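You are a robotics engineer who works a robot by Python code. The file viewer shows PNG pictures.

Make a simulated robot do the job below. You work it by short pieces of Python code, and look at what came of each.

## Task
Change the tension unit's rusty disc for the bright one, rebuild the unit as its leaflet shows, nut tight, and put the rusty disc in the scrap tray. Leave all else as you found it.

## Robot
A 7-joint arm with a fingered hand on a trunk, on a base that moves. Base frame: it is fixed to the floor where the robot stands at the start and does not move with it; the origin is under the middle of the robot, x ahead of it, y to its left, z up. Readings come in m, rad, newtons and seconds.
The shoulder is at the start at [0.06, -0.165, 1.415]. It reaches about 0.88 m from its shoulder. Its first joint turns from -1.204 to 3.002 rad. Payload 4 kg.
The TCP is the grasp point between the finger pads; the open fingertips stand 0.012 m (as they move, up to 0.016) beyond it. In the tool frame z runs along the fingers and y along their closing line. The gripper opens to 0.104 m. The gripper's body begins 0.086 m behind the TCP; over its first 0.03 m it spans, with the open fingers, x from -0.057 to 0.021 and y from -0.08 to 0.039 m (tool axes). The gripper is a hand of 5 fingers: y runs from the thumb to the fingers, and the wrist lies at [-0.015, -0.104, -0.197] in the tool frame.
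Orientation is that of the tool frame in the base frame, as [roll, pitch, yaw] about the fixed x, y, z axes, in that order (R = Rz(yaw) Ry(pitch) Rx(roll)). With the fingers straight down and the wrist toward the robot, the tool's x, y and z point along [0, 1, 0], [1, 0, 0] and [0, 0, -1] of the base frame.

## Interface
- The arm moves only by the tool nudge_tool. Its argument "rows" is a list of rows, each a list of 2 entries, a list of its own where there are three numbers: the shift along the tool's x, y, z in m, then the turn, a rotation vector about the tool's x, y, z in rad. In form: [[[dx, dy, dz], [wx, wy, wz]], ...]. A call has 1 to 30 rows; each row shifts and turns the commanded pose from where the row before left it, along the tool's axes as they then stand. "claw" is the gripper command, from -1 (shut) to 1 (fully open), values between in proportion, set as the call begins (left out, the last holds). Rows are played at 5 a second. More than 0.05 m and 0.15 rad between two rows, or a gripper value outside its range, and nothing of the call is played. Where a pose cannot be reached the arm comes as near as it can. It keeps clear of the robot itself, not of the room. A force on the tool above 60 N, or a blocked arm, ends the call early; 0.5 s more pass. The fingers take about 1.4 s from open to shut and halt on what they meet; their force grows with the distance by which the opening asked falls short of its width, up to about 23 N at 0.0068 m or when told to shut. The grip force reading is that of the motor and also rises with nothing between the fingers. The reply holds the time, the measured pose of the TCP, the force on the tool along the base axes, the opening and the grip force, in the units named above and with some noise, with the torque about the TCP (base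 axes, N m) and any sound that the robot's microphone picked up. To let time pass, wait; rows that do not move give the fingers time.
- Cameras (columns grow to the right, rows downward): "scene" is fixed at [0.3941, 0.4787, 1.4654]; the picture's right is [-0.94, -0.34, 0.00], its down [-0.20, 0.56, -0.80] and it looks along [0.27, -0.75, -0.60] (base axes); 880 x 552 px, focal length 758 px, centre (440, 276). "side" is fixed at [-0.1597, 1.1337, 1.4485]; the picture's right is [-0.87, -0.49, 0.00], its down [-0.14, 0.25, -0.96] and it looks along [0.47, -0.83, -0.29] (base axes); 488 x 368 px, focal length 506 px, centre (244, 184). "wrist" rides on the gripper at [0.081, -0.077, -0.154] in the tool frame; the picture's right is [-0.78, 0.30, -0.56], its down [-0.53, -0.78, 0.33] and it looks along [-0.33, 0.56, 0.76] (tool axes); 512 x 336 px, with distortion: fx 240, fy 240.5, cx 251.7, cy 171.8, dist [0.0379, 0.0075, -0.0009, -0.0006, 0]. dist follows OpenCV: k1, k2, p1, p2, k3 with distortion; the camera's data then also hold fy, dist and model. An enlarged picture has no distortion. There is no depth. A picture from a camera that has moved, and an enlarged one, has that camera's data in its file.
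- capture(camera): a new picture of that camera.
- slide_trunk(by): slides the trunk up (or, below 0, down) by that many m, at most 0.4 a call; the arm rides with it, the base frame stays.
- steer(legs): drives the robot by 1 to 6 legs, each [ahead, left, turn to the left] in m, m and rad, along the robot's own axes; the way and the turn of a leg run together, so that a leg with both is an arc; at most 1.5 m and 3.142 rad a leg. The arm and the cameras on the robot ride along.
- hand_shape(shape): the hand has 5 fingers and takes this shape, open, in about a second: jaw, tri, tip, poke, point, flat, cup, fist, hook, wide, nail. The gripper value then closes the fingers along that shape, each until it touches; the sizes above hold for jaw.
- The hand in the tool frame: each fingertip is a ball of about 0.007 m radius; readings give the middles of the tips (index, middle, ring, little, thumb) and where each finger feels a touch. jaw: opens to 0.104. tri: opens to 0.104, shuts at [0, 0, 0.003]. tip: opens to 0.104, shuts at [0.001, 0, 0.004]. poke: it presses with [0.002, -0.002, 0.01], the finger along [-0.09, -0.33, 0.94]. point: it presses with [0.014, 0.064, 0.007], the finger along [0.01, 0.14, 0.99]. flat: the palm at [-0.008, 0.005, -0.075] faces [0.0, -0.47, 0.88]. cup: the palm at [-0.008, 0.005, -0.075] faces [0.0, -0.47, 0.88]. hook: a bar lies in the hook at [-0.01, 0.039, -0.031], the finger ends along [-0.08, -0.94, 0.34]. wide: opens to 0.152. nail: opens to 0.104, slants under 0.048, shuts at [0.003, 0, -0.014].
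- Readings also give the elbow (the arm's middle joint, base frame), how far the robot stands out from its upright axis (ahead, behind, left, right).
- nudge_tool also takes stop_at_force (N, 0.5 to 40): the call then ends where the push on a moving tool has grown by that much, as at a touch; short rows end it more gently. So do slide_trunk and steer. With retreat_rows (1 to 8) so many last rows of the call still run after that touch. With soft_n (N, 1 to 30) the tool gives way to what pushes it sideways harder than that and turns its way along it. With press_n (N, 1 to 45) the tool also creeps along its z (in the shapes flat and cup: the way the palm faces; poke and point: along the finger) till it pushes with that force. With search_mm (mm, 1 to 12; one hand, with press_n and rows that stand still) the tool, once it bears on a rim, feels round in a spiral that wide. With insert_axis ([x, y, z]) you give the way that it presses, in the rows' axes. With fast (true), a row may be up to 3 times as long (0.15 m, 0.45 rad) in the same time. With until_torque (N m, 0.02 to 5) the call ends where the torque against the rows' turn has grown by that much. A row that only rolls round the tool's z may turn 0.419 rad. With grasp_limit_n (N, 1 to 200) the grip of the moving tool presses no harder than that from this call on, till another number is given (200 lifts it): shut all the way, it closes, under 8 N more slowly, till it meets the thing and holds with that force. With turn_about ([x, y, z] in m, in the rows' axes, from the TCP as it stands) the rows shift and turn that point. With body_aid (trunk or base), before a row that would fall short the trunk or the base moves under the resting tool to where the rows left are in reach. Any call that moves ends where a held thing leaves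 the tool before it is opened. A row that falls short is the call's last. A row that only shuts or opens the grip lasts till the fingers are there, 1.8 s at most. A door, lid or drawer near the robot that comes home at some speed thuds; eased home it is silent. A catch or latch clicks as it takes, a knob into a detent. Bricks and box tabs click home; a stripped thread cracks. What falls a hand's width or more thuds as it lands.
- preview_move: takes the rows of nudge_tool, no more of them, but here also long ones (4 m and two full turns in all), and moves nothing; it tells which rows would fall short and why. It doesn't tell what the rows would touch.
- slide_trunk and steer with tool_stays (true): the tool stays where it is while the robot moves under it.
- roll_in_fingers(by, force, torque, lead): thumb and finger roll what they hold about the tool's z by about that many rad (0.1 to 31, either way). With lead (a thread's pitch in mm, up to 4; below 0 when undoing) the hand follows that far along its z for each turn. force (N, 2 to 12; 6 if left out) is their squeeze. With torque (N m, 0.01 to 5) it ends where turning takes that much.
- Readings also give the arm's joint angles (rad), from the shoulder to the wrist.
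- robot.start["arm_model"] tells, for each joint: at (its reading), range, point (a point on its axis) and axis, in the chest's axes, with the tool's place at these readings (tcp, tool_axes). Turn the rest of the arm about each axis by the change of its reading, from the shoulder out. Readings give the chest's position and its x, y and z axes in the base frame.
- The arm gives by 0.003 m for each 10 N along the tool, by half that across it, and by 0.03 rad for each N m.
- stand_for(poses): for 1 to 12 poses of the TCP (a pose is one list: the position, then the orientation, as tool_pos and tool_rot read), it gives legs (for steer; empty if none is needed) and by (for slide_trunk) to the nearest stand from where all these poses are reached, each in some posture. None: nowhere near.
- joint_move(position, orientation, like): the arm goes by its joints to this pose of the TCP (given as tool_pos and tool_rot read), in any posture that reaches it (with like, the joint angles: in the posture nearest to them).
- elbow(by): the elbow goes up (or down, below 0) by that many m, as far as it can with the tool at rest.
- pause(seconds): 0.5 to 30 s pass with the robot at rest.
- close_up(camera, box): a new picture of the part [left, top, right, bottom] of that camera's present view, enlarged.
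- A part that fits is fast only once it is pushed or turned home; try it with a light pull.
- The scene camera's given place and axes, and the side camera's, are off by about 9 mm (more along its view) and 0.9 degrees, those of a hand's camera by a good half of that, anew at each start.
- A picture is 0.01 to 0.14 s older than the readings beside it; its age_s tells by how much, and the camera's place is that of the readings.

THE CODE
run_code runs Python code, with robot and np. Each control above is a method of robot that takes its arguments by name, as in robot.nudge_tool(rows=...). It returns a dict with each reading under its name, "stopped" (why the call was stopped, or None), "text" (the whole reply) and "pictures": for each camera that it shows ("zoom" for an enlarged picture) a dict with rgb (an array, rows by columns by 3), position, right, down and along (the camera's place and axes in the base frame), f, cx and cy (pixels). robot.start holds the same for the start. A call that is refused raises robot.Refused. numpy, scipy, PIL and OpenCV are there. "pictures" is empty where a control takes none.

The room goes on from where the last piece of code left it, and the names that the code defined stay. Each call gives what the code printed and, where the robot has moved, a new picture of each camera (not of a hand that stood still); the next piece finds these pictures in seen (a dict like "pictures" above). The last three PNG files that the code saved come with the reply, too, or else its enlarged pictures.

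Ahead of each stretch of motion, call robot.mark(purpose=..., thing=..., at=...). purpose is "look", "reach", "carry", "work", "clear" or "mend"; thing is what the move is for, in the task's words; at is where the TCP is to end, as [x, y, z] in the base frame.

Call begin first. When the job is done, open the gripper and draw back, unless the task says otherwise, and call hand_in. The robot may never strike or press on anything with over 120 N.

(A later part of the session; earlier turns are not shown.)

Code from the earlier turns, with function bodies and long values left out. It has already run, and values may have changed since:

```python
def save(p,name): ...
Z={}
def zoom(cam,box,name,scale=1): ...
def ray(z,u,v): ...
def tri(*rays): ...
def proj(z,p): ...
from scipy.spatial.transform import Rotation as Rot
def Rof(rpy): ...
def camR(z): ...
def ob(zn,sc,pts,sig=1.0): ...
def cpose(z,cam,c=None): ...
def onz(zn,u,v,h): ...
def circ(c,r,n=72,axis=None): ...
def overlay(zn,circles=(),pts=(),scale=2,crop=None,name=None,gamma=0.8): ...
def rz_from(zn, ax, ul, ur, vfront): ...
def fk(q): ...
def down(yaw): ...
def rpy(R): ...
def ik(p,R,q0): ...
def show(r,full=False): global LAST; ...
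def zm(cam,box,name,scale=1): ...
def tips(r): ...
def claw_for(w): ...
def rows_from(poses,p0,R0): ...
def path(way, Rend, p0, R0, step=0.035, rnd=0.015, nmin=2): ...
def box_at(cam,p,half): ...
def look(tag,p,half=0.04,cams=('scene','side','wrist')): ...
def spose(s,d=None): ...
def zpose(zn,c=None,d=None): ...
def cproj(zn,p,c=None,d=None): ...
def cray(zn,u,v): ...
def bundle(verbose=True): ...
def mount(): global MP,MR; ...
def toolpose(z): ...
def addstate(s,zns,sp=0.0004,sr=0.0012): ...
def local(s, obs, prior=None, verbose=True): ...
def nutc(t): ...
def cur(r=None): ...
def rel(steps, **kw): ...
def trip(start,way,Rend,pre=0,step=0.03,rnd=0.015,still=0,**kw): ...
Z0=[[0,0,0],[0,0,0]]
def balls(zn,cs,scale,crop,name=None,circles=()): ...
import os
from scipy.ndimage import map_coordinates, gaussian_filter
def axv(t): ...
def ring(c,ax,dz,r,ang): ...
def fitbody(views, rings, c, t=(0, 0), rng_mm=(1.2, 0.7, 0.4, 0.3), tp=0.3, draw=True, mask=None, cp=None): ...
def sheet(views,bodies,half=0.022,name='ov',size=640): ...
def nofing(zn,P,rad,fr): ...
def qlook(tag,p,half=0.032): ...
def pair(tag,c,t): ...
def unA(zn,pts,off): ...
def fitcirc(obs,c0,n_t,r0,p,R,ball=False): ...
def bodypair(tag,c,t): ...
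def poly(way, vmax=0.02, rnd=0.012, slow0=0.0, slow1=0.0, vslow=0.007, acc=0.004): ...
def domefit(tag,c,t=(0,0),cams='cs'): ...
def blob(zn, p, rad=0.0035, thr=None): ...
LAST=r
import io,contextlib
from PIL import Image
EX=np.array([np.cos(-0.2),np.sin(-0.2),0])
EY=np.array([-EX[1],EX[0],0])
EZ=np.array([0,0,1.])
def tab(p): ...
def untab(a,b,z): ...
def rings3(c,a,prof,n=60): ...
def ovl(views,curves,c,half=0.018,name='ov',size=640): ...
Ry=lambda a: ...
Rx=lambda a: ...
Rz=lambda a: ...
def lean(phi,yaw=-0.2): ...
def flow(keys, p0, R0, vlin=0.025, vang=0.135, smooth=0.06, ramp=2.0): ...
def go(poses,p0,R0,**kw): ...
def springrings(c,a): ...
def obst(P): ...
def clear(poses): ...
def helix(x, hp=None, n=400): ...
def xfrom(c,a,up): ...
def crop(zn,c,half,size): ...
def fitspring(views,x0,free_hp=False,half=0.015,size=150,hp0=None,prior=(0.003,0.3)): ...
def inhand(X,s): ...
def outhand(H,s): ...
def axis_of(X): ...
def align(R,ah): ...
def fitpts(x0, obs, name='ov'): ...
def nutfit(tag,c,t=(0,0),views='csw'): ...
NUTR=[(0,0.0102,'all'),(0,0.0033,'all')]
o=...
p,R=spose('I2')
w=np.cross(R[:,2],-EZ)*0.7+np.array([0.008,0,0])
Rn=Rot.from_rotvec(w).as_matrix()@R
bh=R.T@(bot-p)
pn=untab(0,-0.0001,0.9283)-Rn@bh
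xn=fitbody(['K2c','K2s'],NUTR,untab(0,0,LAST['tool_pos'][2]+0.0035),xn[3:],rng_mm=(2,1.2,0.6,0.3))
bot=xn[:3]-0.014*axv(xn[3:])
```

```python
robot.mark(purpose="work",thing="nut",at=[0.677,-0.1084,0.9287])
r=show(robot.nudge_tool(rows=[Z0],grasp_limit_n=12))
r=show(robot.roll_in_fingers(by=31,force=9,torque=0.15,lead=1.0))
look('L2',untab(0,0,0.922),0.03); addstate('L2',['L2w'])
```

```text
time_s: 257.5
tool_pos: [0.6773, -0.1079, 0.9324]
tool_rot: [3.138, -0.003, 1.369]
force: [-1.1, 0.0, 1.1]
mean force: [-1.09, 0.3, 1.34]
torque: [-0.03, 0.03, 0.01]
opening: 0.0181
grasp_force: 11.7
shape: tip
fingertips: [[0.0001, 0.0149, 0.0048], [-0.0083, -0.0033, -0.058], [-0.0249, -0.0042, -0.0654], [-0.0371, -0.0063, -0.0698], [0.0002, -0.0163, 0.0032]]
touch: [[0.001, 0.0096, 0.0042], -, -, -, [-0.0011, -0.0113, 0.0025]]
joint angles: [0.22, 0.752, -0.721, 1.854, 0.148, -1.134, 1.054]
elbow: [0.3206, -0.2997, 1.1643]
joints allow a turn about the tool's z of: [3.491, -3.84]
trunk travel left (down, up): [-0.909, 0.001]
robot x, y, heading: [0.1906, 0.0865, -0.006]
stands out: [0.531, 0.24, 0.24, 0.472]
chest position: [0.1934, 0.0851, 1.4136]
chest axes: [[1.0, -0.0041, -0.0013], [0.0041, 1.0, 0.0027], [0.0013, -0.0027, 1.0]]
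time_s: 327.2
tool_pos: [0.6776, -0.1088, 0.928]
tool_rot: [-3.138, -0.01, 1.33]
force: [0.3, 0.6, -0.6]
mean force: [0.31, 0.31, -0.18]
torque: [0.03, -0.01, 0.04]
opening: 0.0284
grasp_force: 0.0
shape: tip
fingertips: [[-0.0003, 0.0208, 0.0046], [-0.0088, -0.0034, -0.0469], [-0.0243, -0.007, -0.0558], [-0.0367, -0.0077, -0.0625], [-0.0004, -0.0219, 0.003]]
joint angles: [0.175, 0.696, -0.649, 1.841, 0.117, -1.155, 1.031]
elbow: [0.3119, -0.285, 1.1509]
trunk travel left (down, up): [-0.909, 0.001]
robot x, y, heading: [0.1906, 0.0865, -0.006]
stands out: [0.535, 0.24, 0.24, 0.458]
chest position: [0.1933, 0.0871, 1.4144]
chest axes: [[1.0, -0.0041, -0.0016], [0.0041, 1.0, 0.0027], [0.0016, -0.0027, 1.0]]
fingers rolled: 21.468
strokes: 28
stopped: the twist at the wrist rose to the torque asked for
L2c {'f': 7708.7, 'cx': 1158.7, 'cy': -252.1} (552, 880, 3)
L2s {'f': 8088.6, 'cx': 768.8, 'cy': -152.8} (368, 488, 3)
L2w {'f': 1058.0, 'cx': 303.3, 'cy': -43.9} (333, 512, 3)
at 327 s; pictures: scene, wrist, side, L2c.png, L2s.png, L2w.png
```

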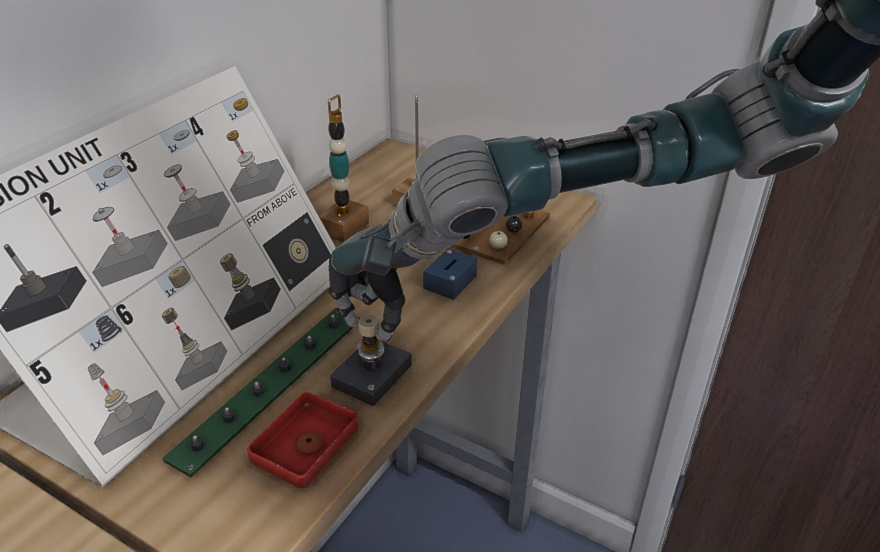

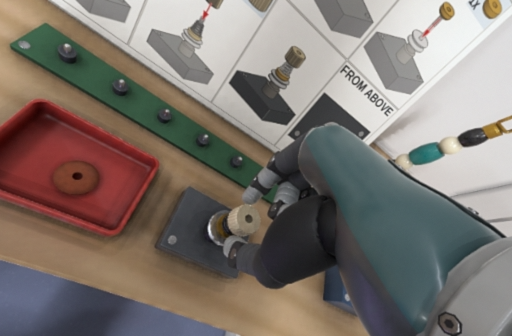

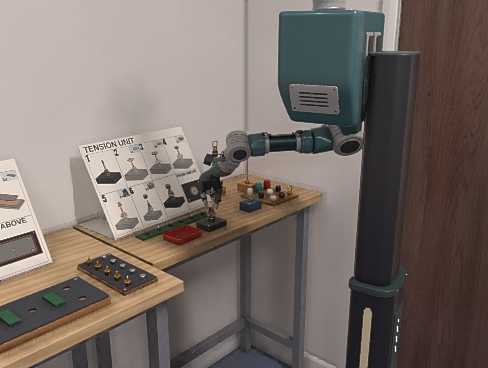

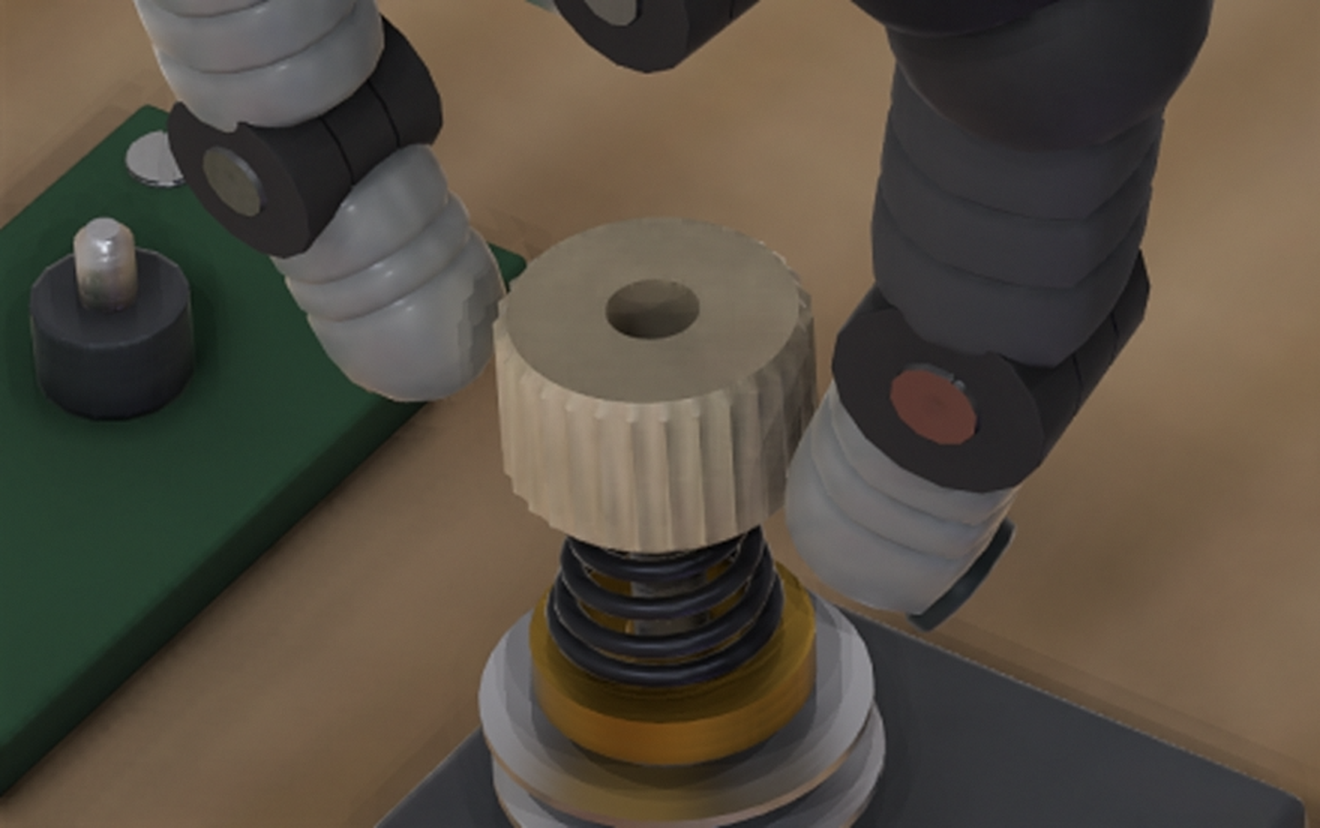

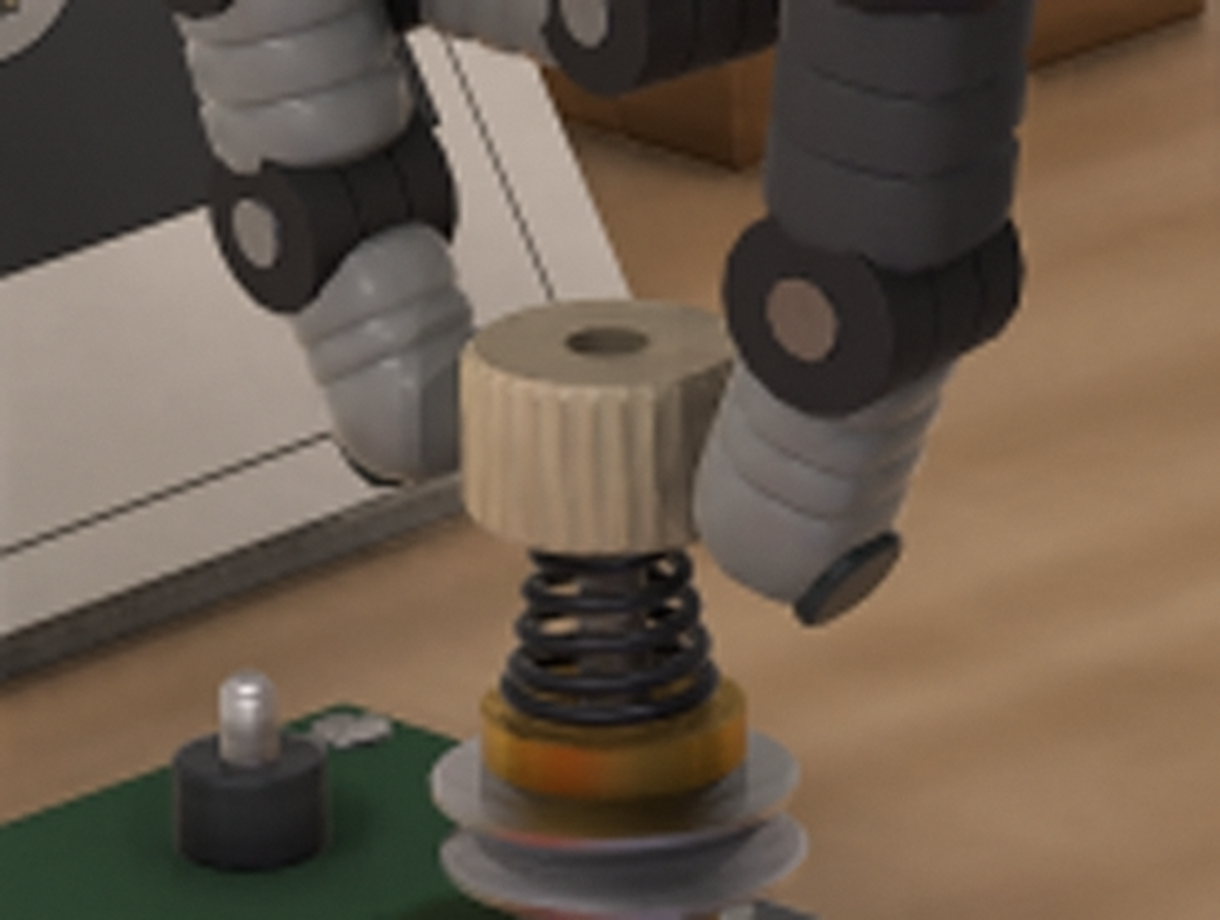

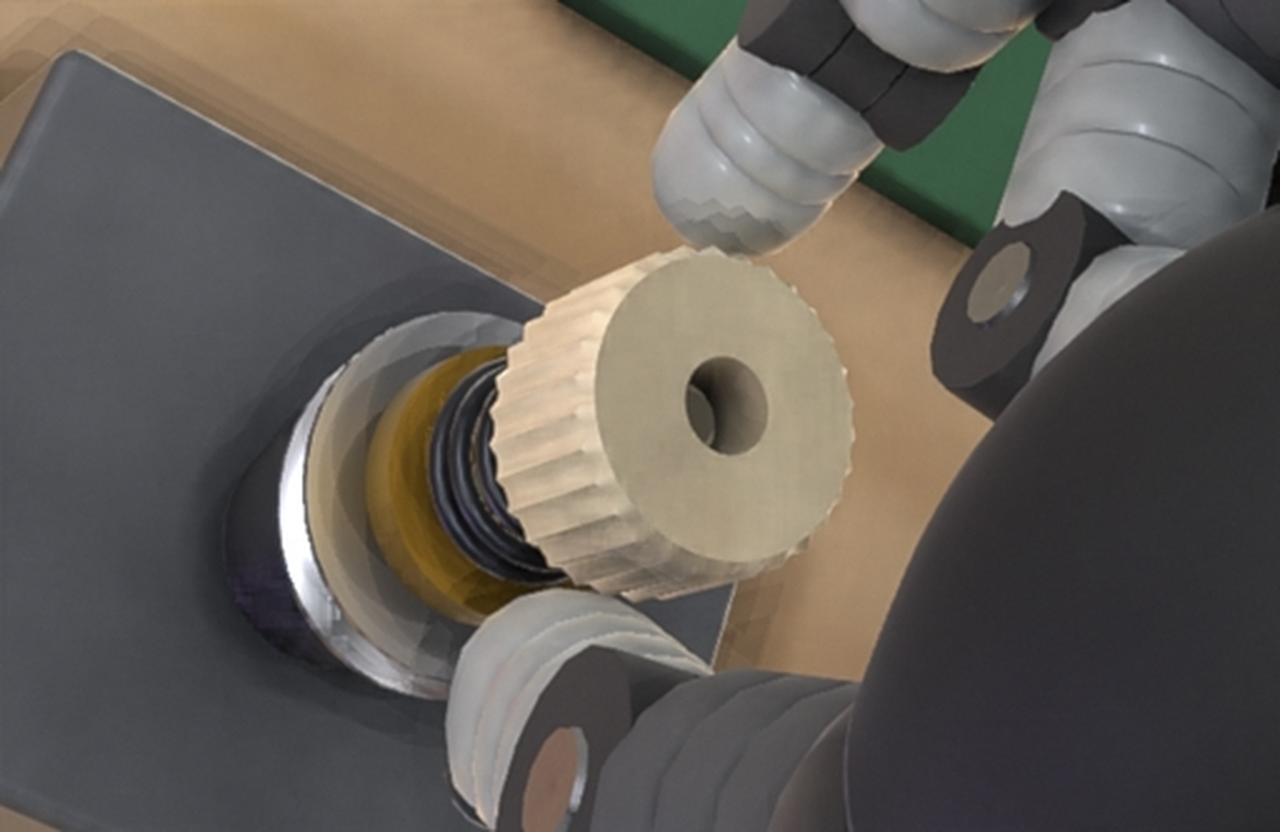

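```python
print([k for k in Z if k[0] in 'ABC' and '2' not in k])
for V in (['L2c','L2s'],['Bc','Bs'],['Ac','As']):
    try:
        x=fitbody(V,NUTR,untab(0,0,0.9322),(0,0),rng_mm=(1.0,0.6,0.3,0.25)); print(V,np.round(tab(x[:3])*1000,2))
        if V[0]=='L2c': xL=x
        if V[0]=='Bc': xB=x
    except Exception as e: print(V,repr(e))
try:
    sheet(['L2c','L2s'],[(xB,NUTR)],half=0.03,name='ovL',size=800); sheet(['Bc','Bs'],[(xB,NUTR)],half=0.03,name='ovB',size=800)
except Exception as e: print(repr(e))
```

```text
['Ac', 'As', 'Aw', 'Aw3', 'Aw4', 'Bc', 'Bs', 'Bw', 'Cc', 'Cs', 'Cw']
fit c [ 0.6773 -0.1083  0.9319] tilt [-0.0143  0.0182] inliers 379 / 451
['L2c', 'L2s'] [ -0.09   0.15 931.91]
fit c [ 0.6772 -0.1082  0.932 ] tilt [-0.0112  0.0191] inliers 397 / 455
['Bc', 'Bs'] [ -0.13   0.16 931.99]
fit c [ 0.6773 -0.1084  0.9319] tilt [-0.0108  0.019 ] inliers 363 / 442
['Ac', 'As'] [  0.01  -0.01 931.86]
at 327 s; pictures: ovL.png, ovB.png
```

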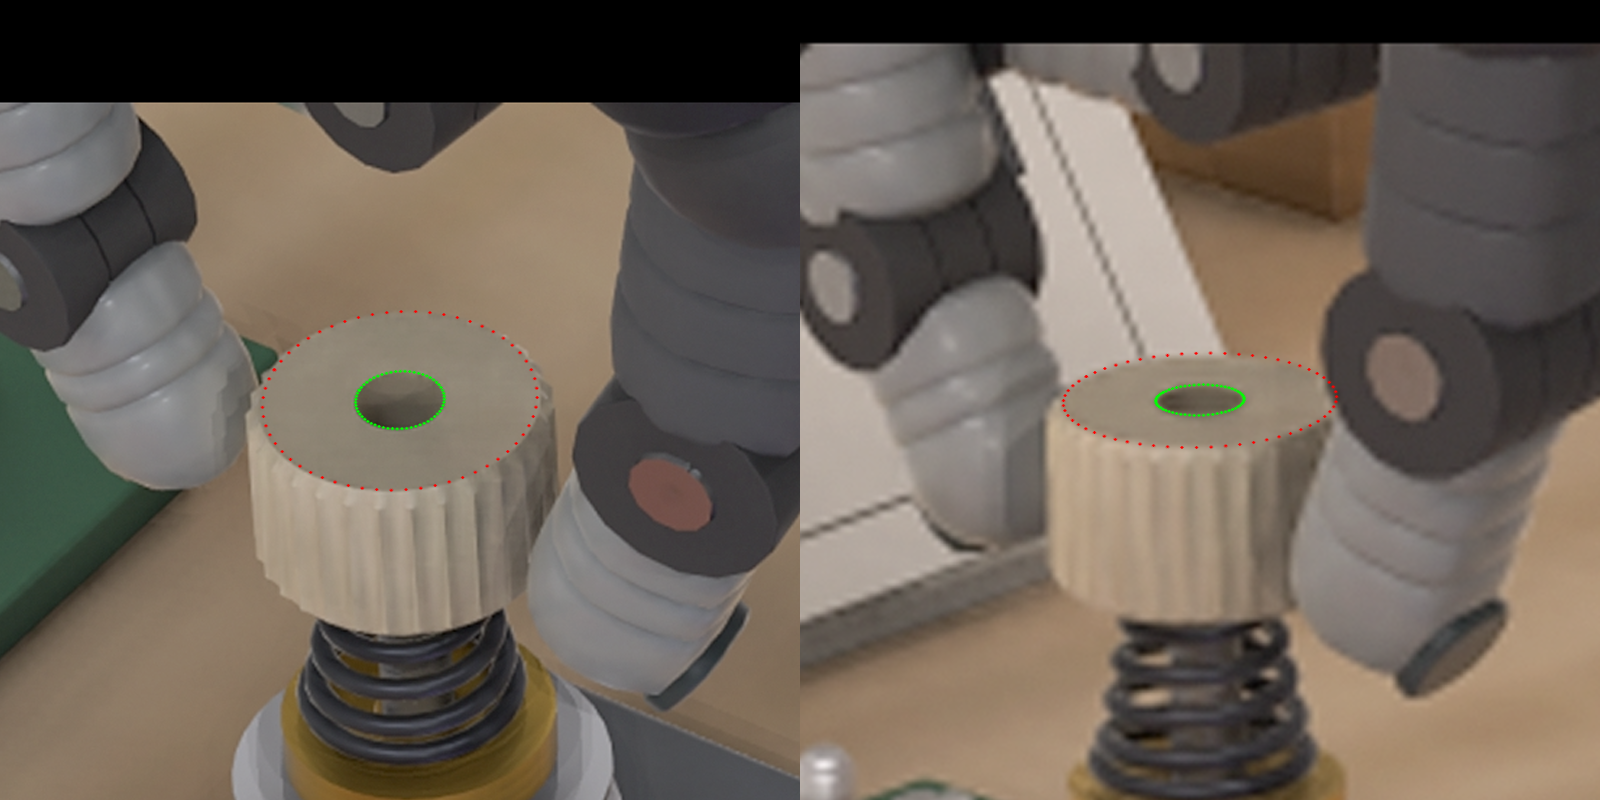

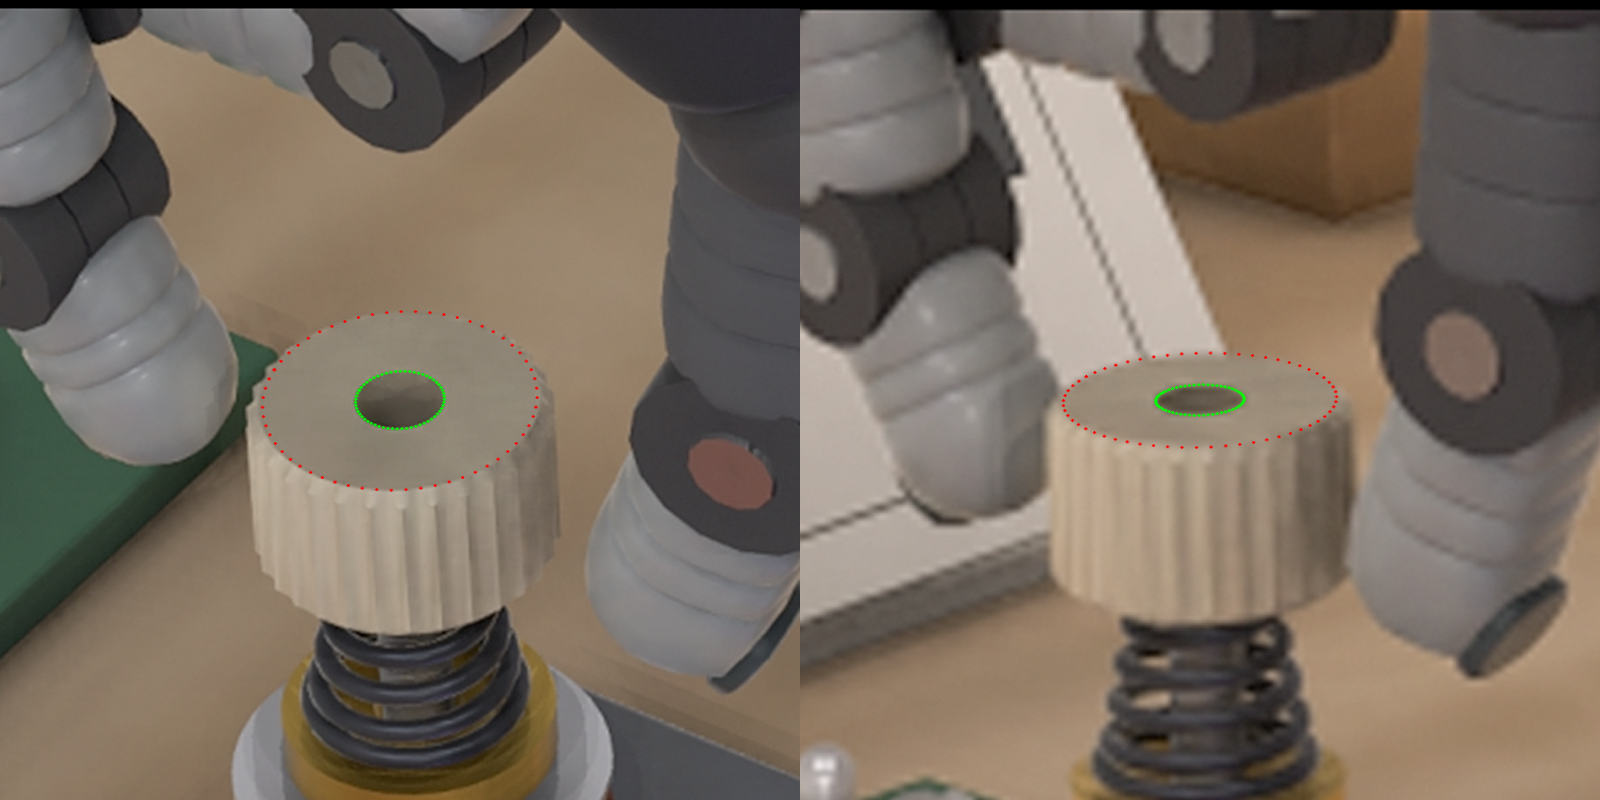

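```python
print({k:(v if np.ndim(v)<2 and k!='state' else '..') for k,v in Z['Bc'].items() if k not in('text',)})
def boxof(zn,cam):
    w=robot.start['pictures'][cam]; z=Z[zn]; s=w['f']/z['f']; H,W=np.asarray(z['rgb']).shape[:2]
    l=w['cx']-z['cx']*s; t=w['cy']-z['cy']*s; return [l,t,l+W*s,t+H*s]
def edgeshift(za,zb,c,rings):
    # edge places along the rings' normals in two like pictures, turned into a shift along the stud
    ang=np.linspace(0,2*np.pi,180,endpoint=False); out=[]
    for dz,r in rings:
        rr=[]
        for zn in (za,zb):
            G=gaussian_filter(np.log(np.asarray(Z[zn]['rgb']).astype(float).mean(2)+5),1.0)
            P=ring(c,EZ,dz,r,ang); q=cproj(zn,P); tn=cproj(zn,ring(c,EZ,dz,r,ang+0.01))-q; nn=np.stack([tn[:,1],-tn[:,0]],1); nn/=np.linalg.norm(nn,axis=1)[:,None]
            sens=((cproj(zn,P+0.001*EZ)-q)*nn).sum(1); s=np.arange(-4,4.01,0.1); e=[]
            for i in range(len(ang)):
                pts=q[i]+np.outer(s,nn[i]); g=np.abs(np.gradient(map_coordinates(G,[pts[:,1]-0.5,pts[:,0]-0.5],order=3))); w=np.maximum(g-0.5*g.max(),0); e.append(((w*s).sum()/w.sum(),g.max()))
            e=np.array(e); rr.append((e[:,0]/sens,e[:,1],sens))
        ok=(np.abs(rr[0][2])>0.6*np.abs(rr[0][2]).max())&(np.minimum(rr[0][1],rr[1][1])>0.002); d=rr[1][0]-rr[0][0]
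        out.append([np.round(np.median(d[ok&(sg*rr[0][2]>0)]),3) for sg in (1,-1)])
    return out
with contextlib.redirect_stdout(io.StringIO()):
    for t in 'AB':
        zm('scene',boxof(t+'c','scene'),'N'+t+'c',1); zm('side',boxof(t+'s','side'),'N'+t+'s',1)
for t in 'AB':
    for k in 'cs':
        os.remove('N'+t+k+'.png'); print(t,k,round(Z[t+k]['f']),round(Z['N'+t+k]['f']),'mm up (hole rim, top rim):',edgeshift(t+k,'N'+t+k,xB[:3],[(0,0.00335),(0,0.0104)]))
```

```text
{'position': array([0.3941, 0.4787, 1.4654]), 'right': array([-0.9419, -0.3358,  0.    ]), 'down': array([-0.2014,  0.5648, -0.8003]), 'along': array([ 0.2688, -0.7538, -0.5996]), 'f': 6612.7, 'cx': 1058.3, 'cy': -160.5, 'age_s': 0.047, 'rgb': '..', 'state': '..'}
A c 5086 5086 mm up (hole rim, top rim): [[np.float64(-0.086), np.float64(-0.066)], [np.float64(-0.075), np.float64(-0.065)]]
A s 6482 6475 mm up (hole rim, top rim): [[np.float64(-0.182), np.float64(-0.11)], [np.float64(-0.117), np.float64(-0.109)]]
B c 6613 6607 mm up (hole rim, top rim): [[np.float64(-0.095), np.float64(-0.087)], [np.float64(-0.108), np.float64(-0.061)]]
B s 8089 8089 mm up (hole rim, top rim): [[np.float64(-0.048), np.float64(-0.029)], [np.float64(-0.081), np.float64(-0.089)]]
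at 327 s; pictures: 403_zoom.png, 404_zoom.png, 405_zoom.png
```

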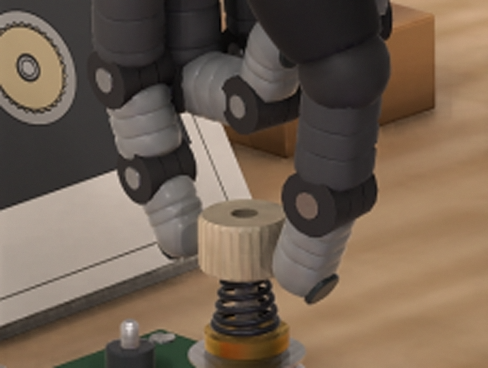

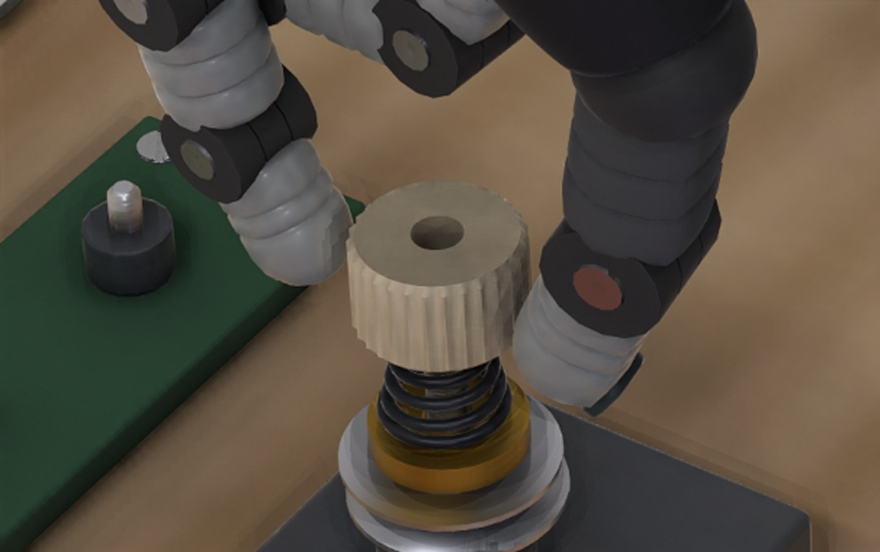

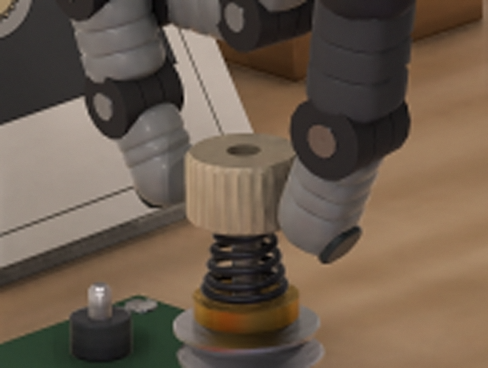

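```python
p0=np.array(LAST['tool_pos']); end=p0+np.array([-0.07,-0.01,0.13])
robot.mark(purpose="clear",thing="tension unit",at=[float(x) for x in end])
r=rel(poly([[0,0,0.05],end-p0],vmax=0.03,rnd=0.025,acc=0.006),claw=1)
with contextlib.redirect_stdout(io.StringIO()):
    zm('side',box_at('side',untab(0,0,0.902),0.045),'Fin_s',2.5)
    zm('scene',box_at('scene',untab(0.02,0.06,0.875),0.11),'Fin_c',1.5)
a=np.asarray(robot.start['pictures']['scene']['rgb']); b=np.asarray(robot.capture(camera='scene')['pictures']['scene']['rgb'])
Image.fromarray(np.vstack([a[40:520,0:640],b[40:520,0:640]])).resize((960,1440),Image.LANCZOS).save('cmp.png')
```

```text
time_s: 329.5
tool_pos: [0.6081, -0.1182, 1.0561]
tool_rot: [-3.14, -0.012, 1.33]
force: [-0.4, -0.7, -0.5]
torque: [0.02, -0.01, -0.01]
opening: 0.1037
grasp_force: 0.0
shape: tip
fingertips: [[-0.0007, 0.0581, 0.0015], [-0.0088, -0.0034, -0.0469], [-0.0254, -0.0061, -0.0545], [-0.0367, -0.0077, -0.0625], [-0.0006, -0.059, 0.0023]]
joint angles: [0.101, 0.925, -0.499, 2.328, 0.293, -1.468, 1.094]
elbow: [0.2866, -0.3416, 1.2021]
joints allow a turn about the tool's z of: [0.698, -4.363]
trunk travel left (down, up): [-0.909, 0.001]
robot x, y, heading: [0.1906, 0.0865, -0.006]
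stands out: [0.485, 0.24, 0.24, 0.513]
chest position: [0.1922, 0.0857, 1.4144]
chest axes: [[1.0, -0.0041, -0.0011], [0.0041, 1.0, 0.003], [0.0011, -0.003, 1.0]]
stopped: None
at 330 s; pictures: scene, wrist, side, Fin_s.png, Fin_c.png, cmp.png
```

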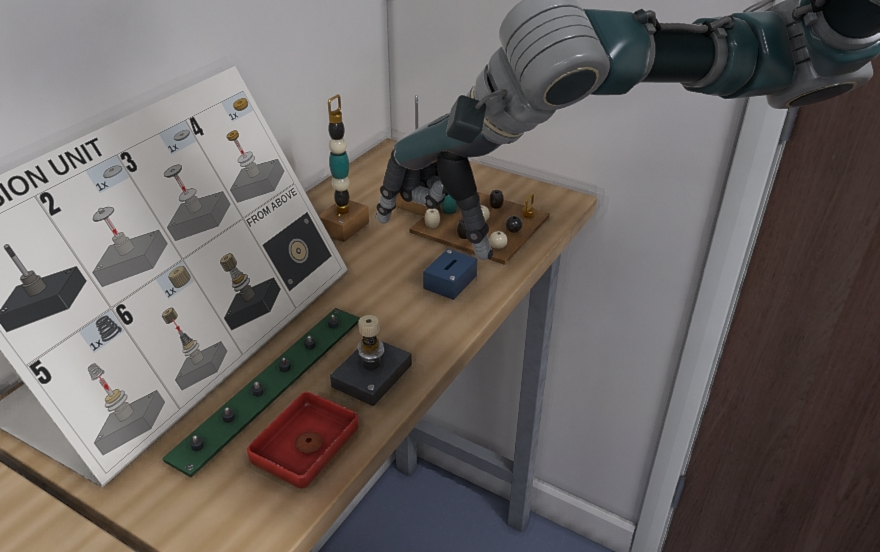

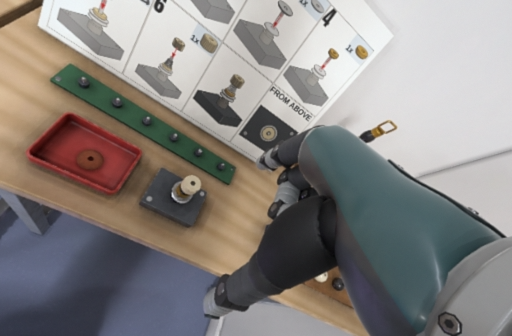

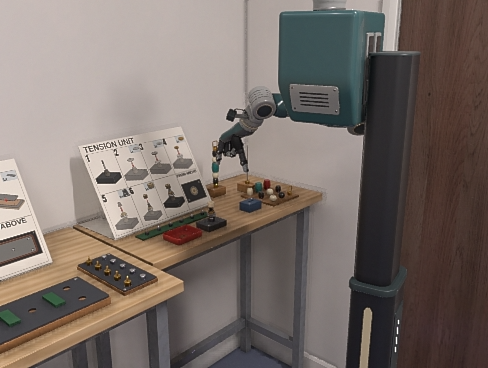

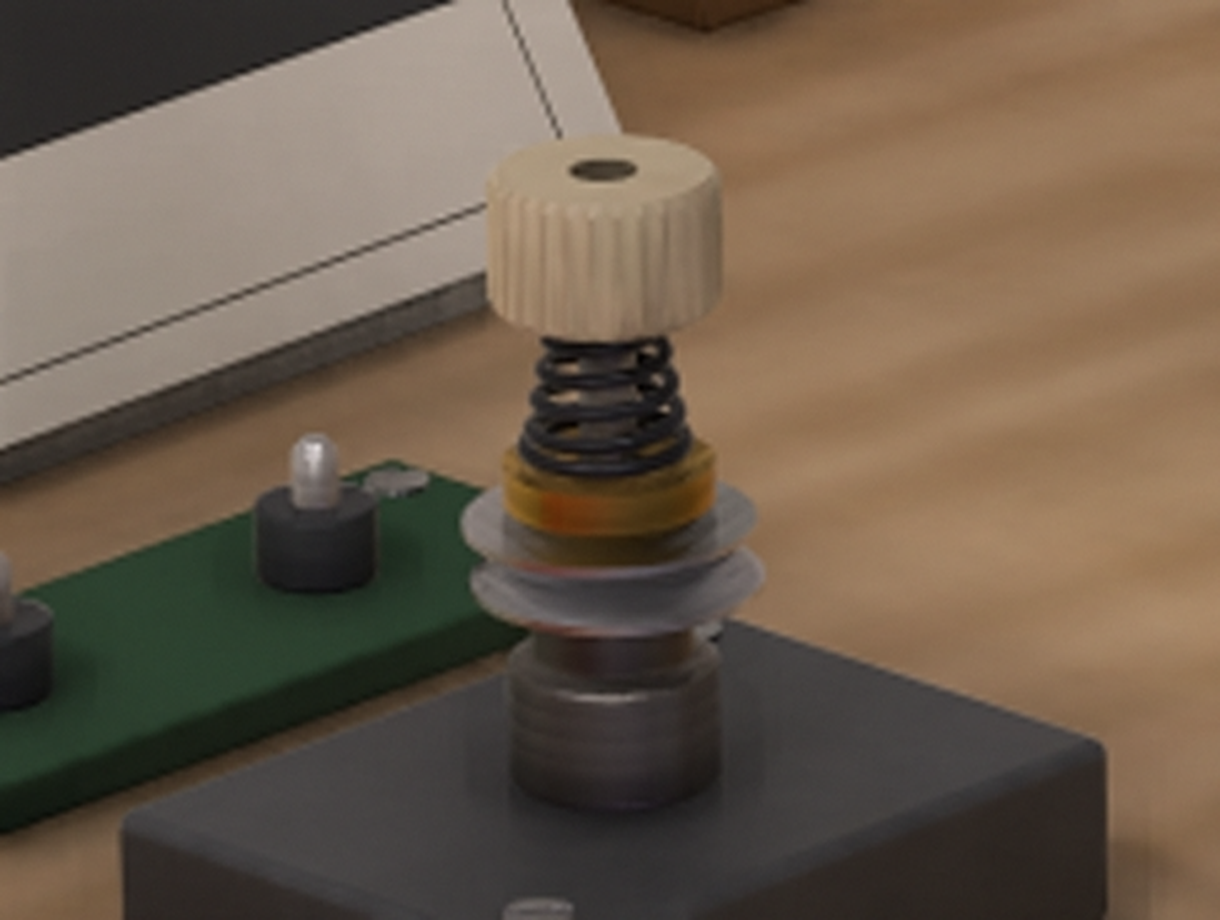

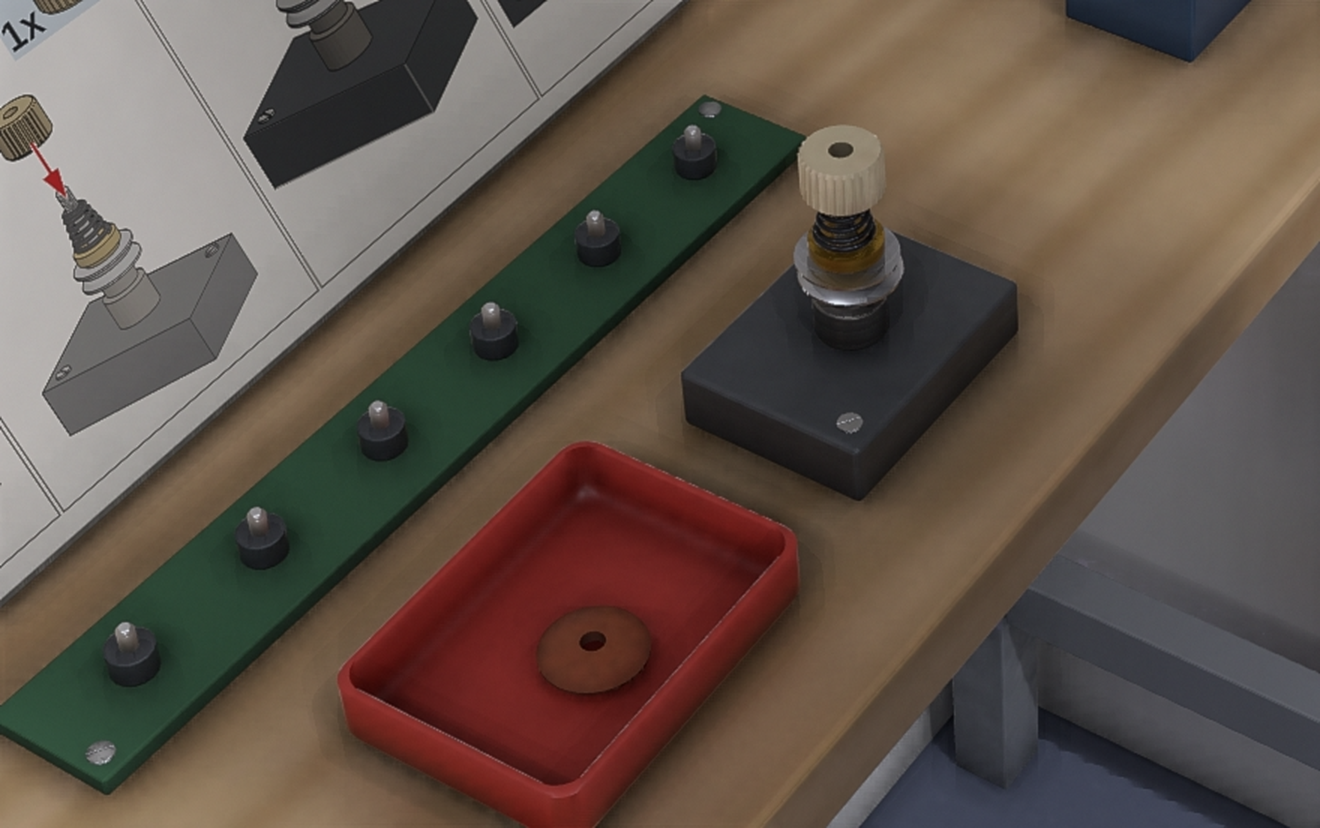

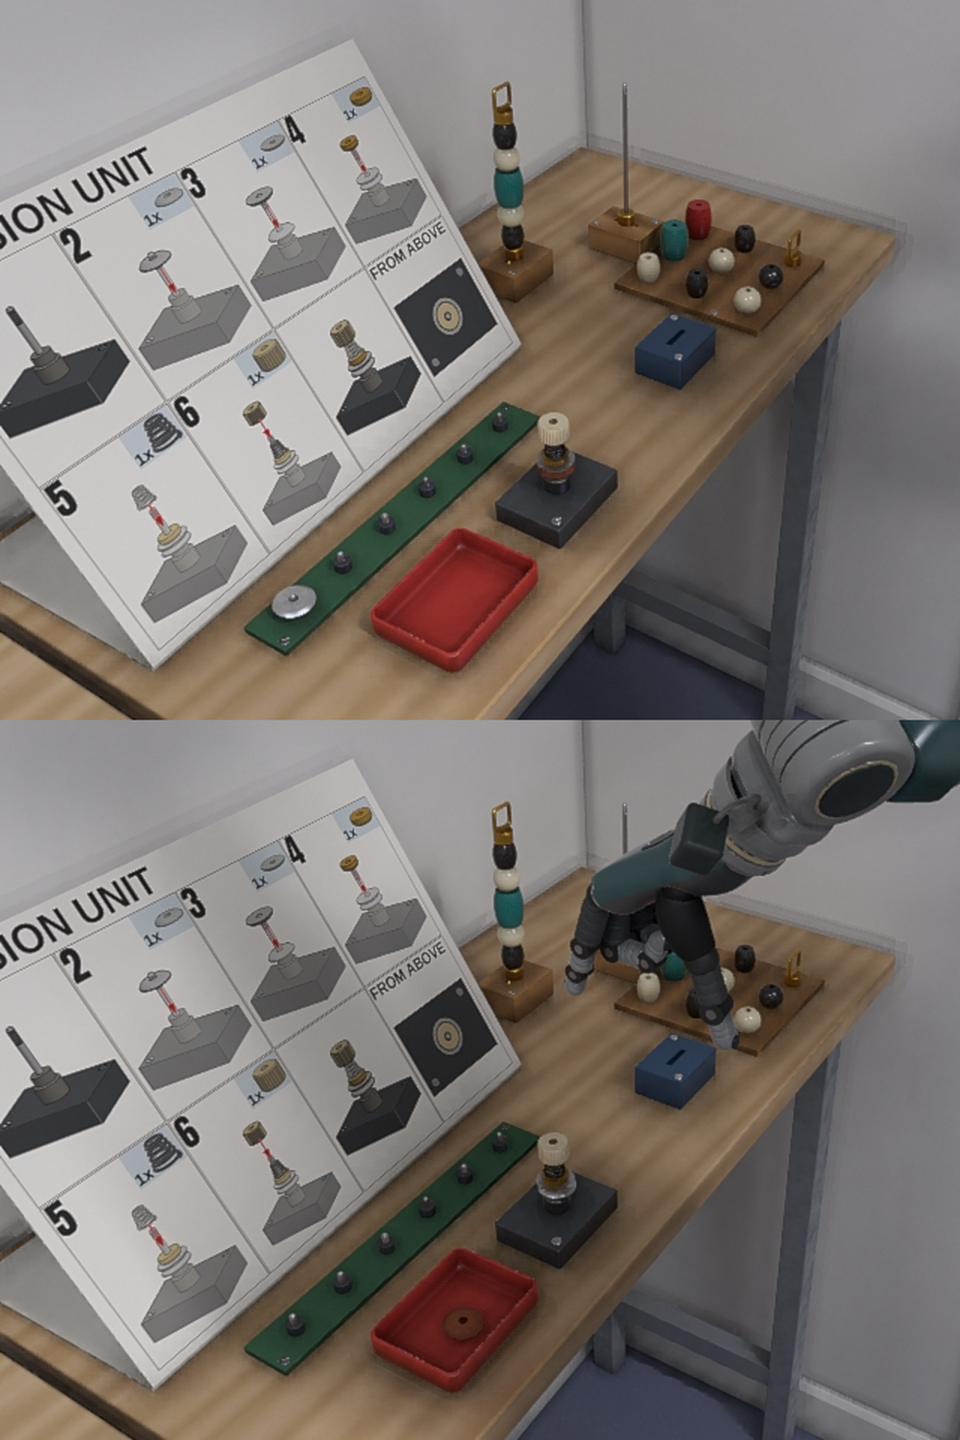

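```python
with contextlib.redirect_stdout(io.StringIO()):
    zm('scene',[70,80,290,250],'Lf1',1.4); zm('scene',[190,235,300,335],'Lf2',1.2); zm('side',[95,145,190,225],'Lf3',2.5)
```

```text
at 330 s; pictures: Lf1.png, Lf2.png, Lf3.png
```

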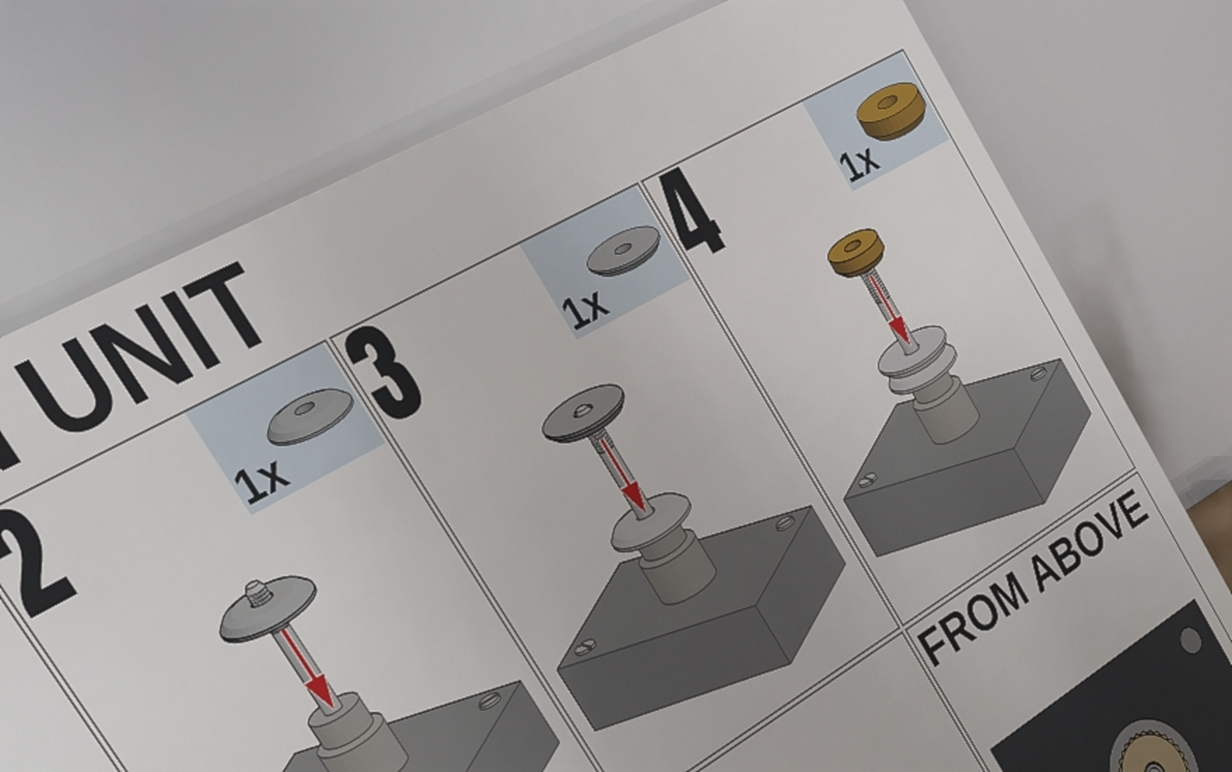

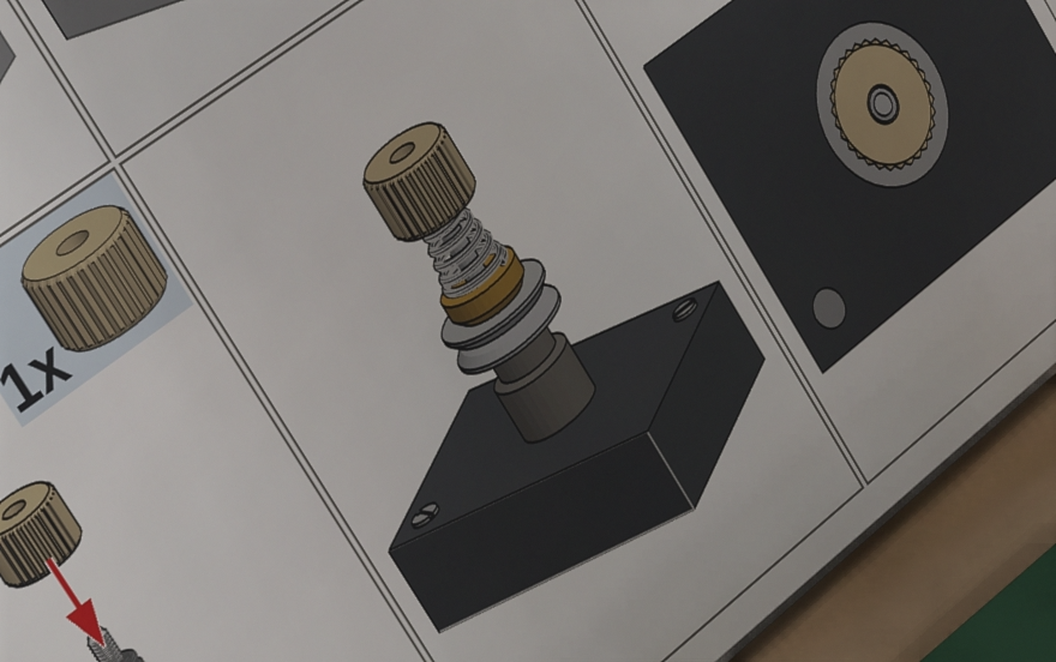

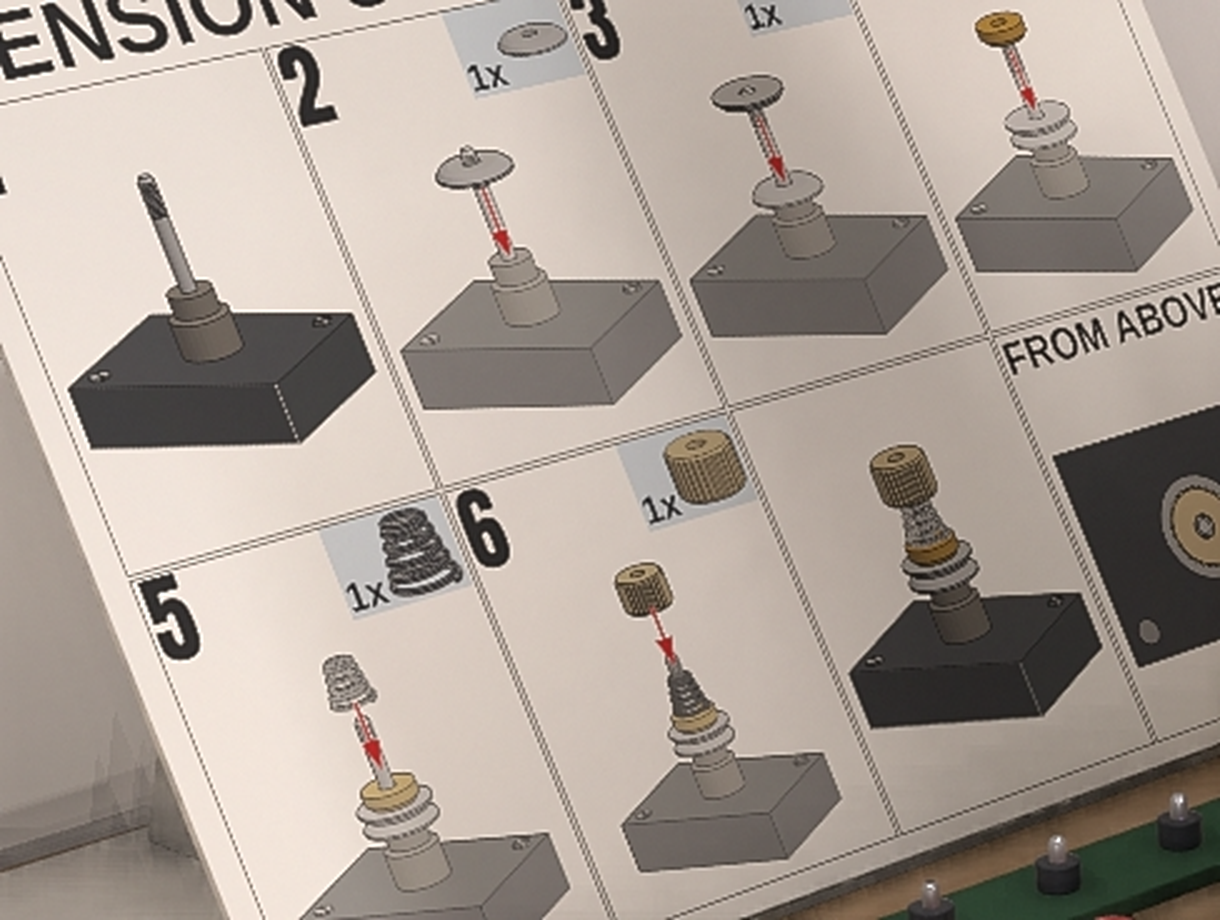

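Request:
hand_in()

```text
Handed in.
```

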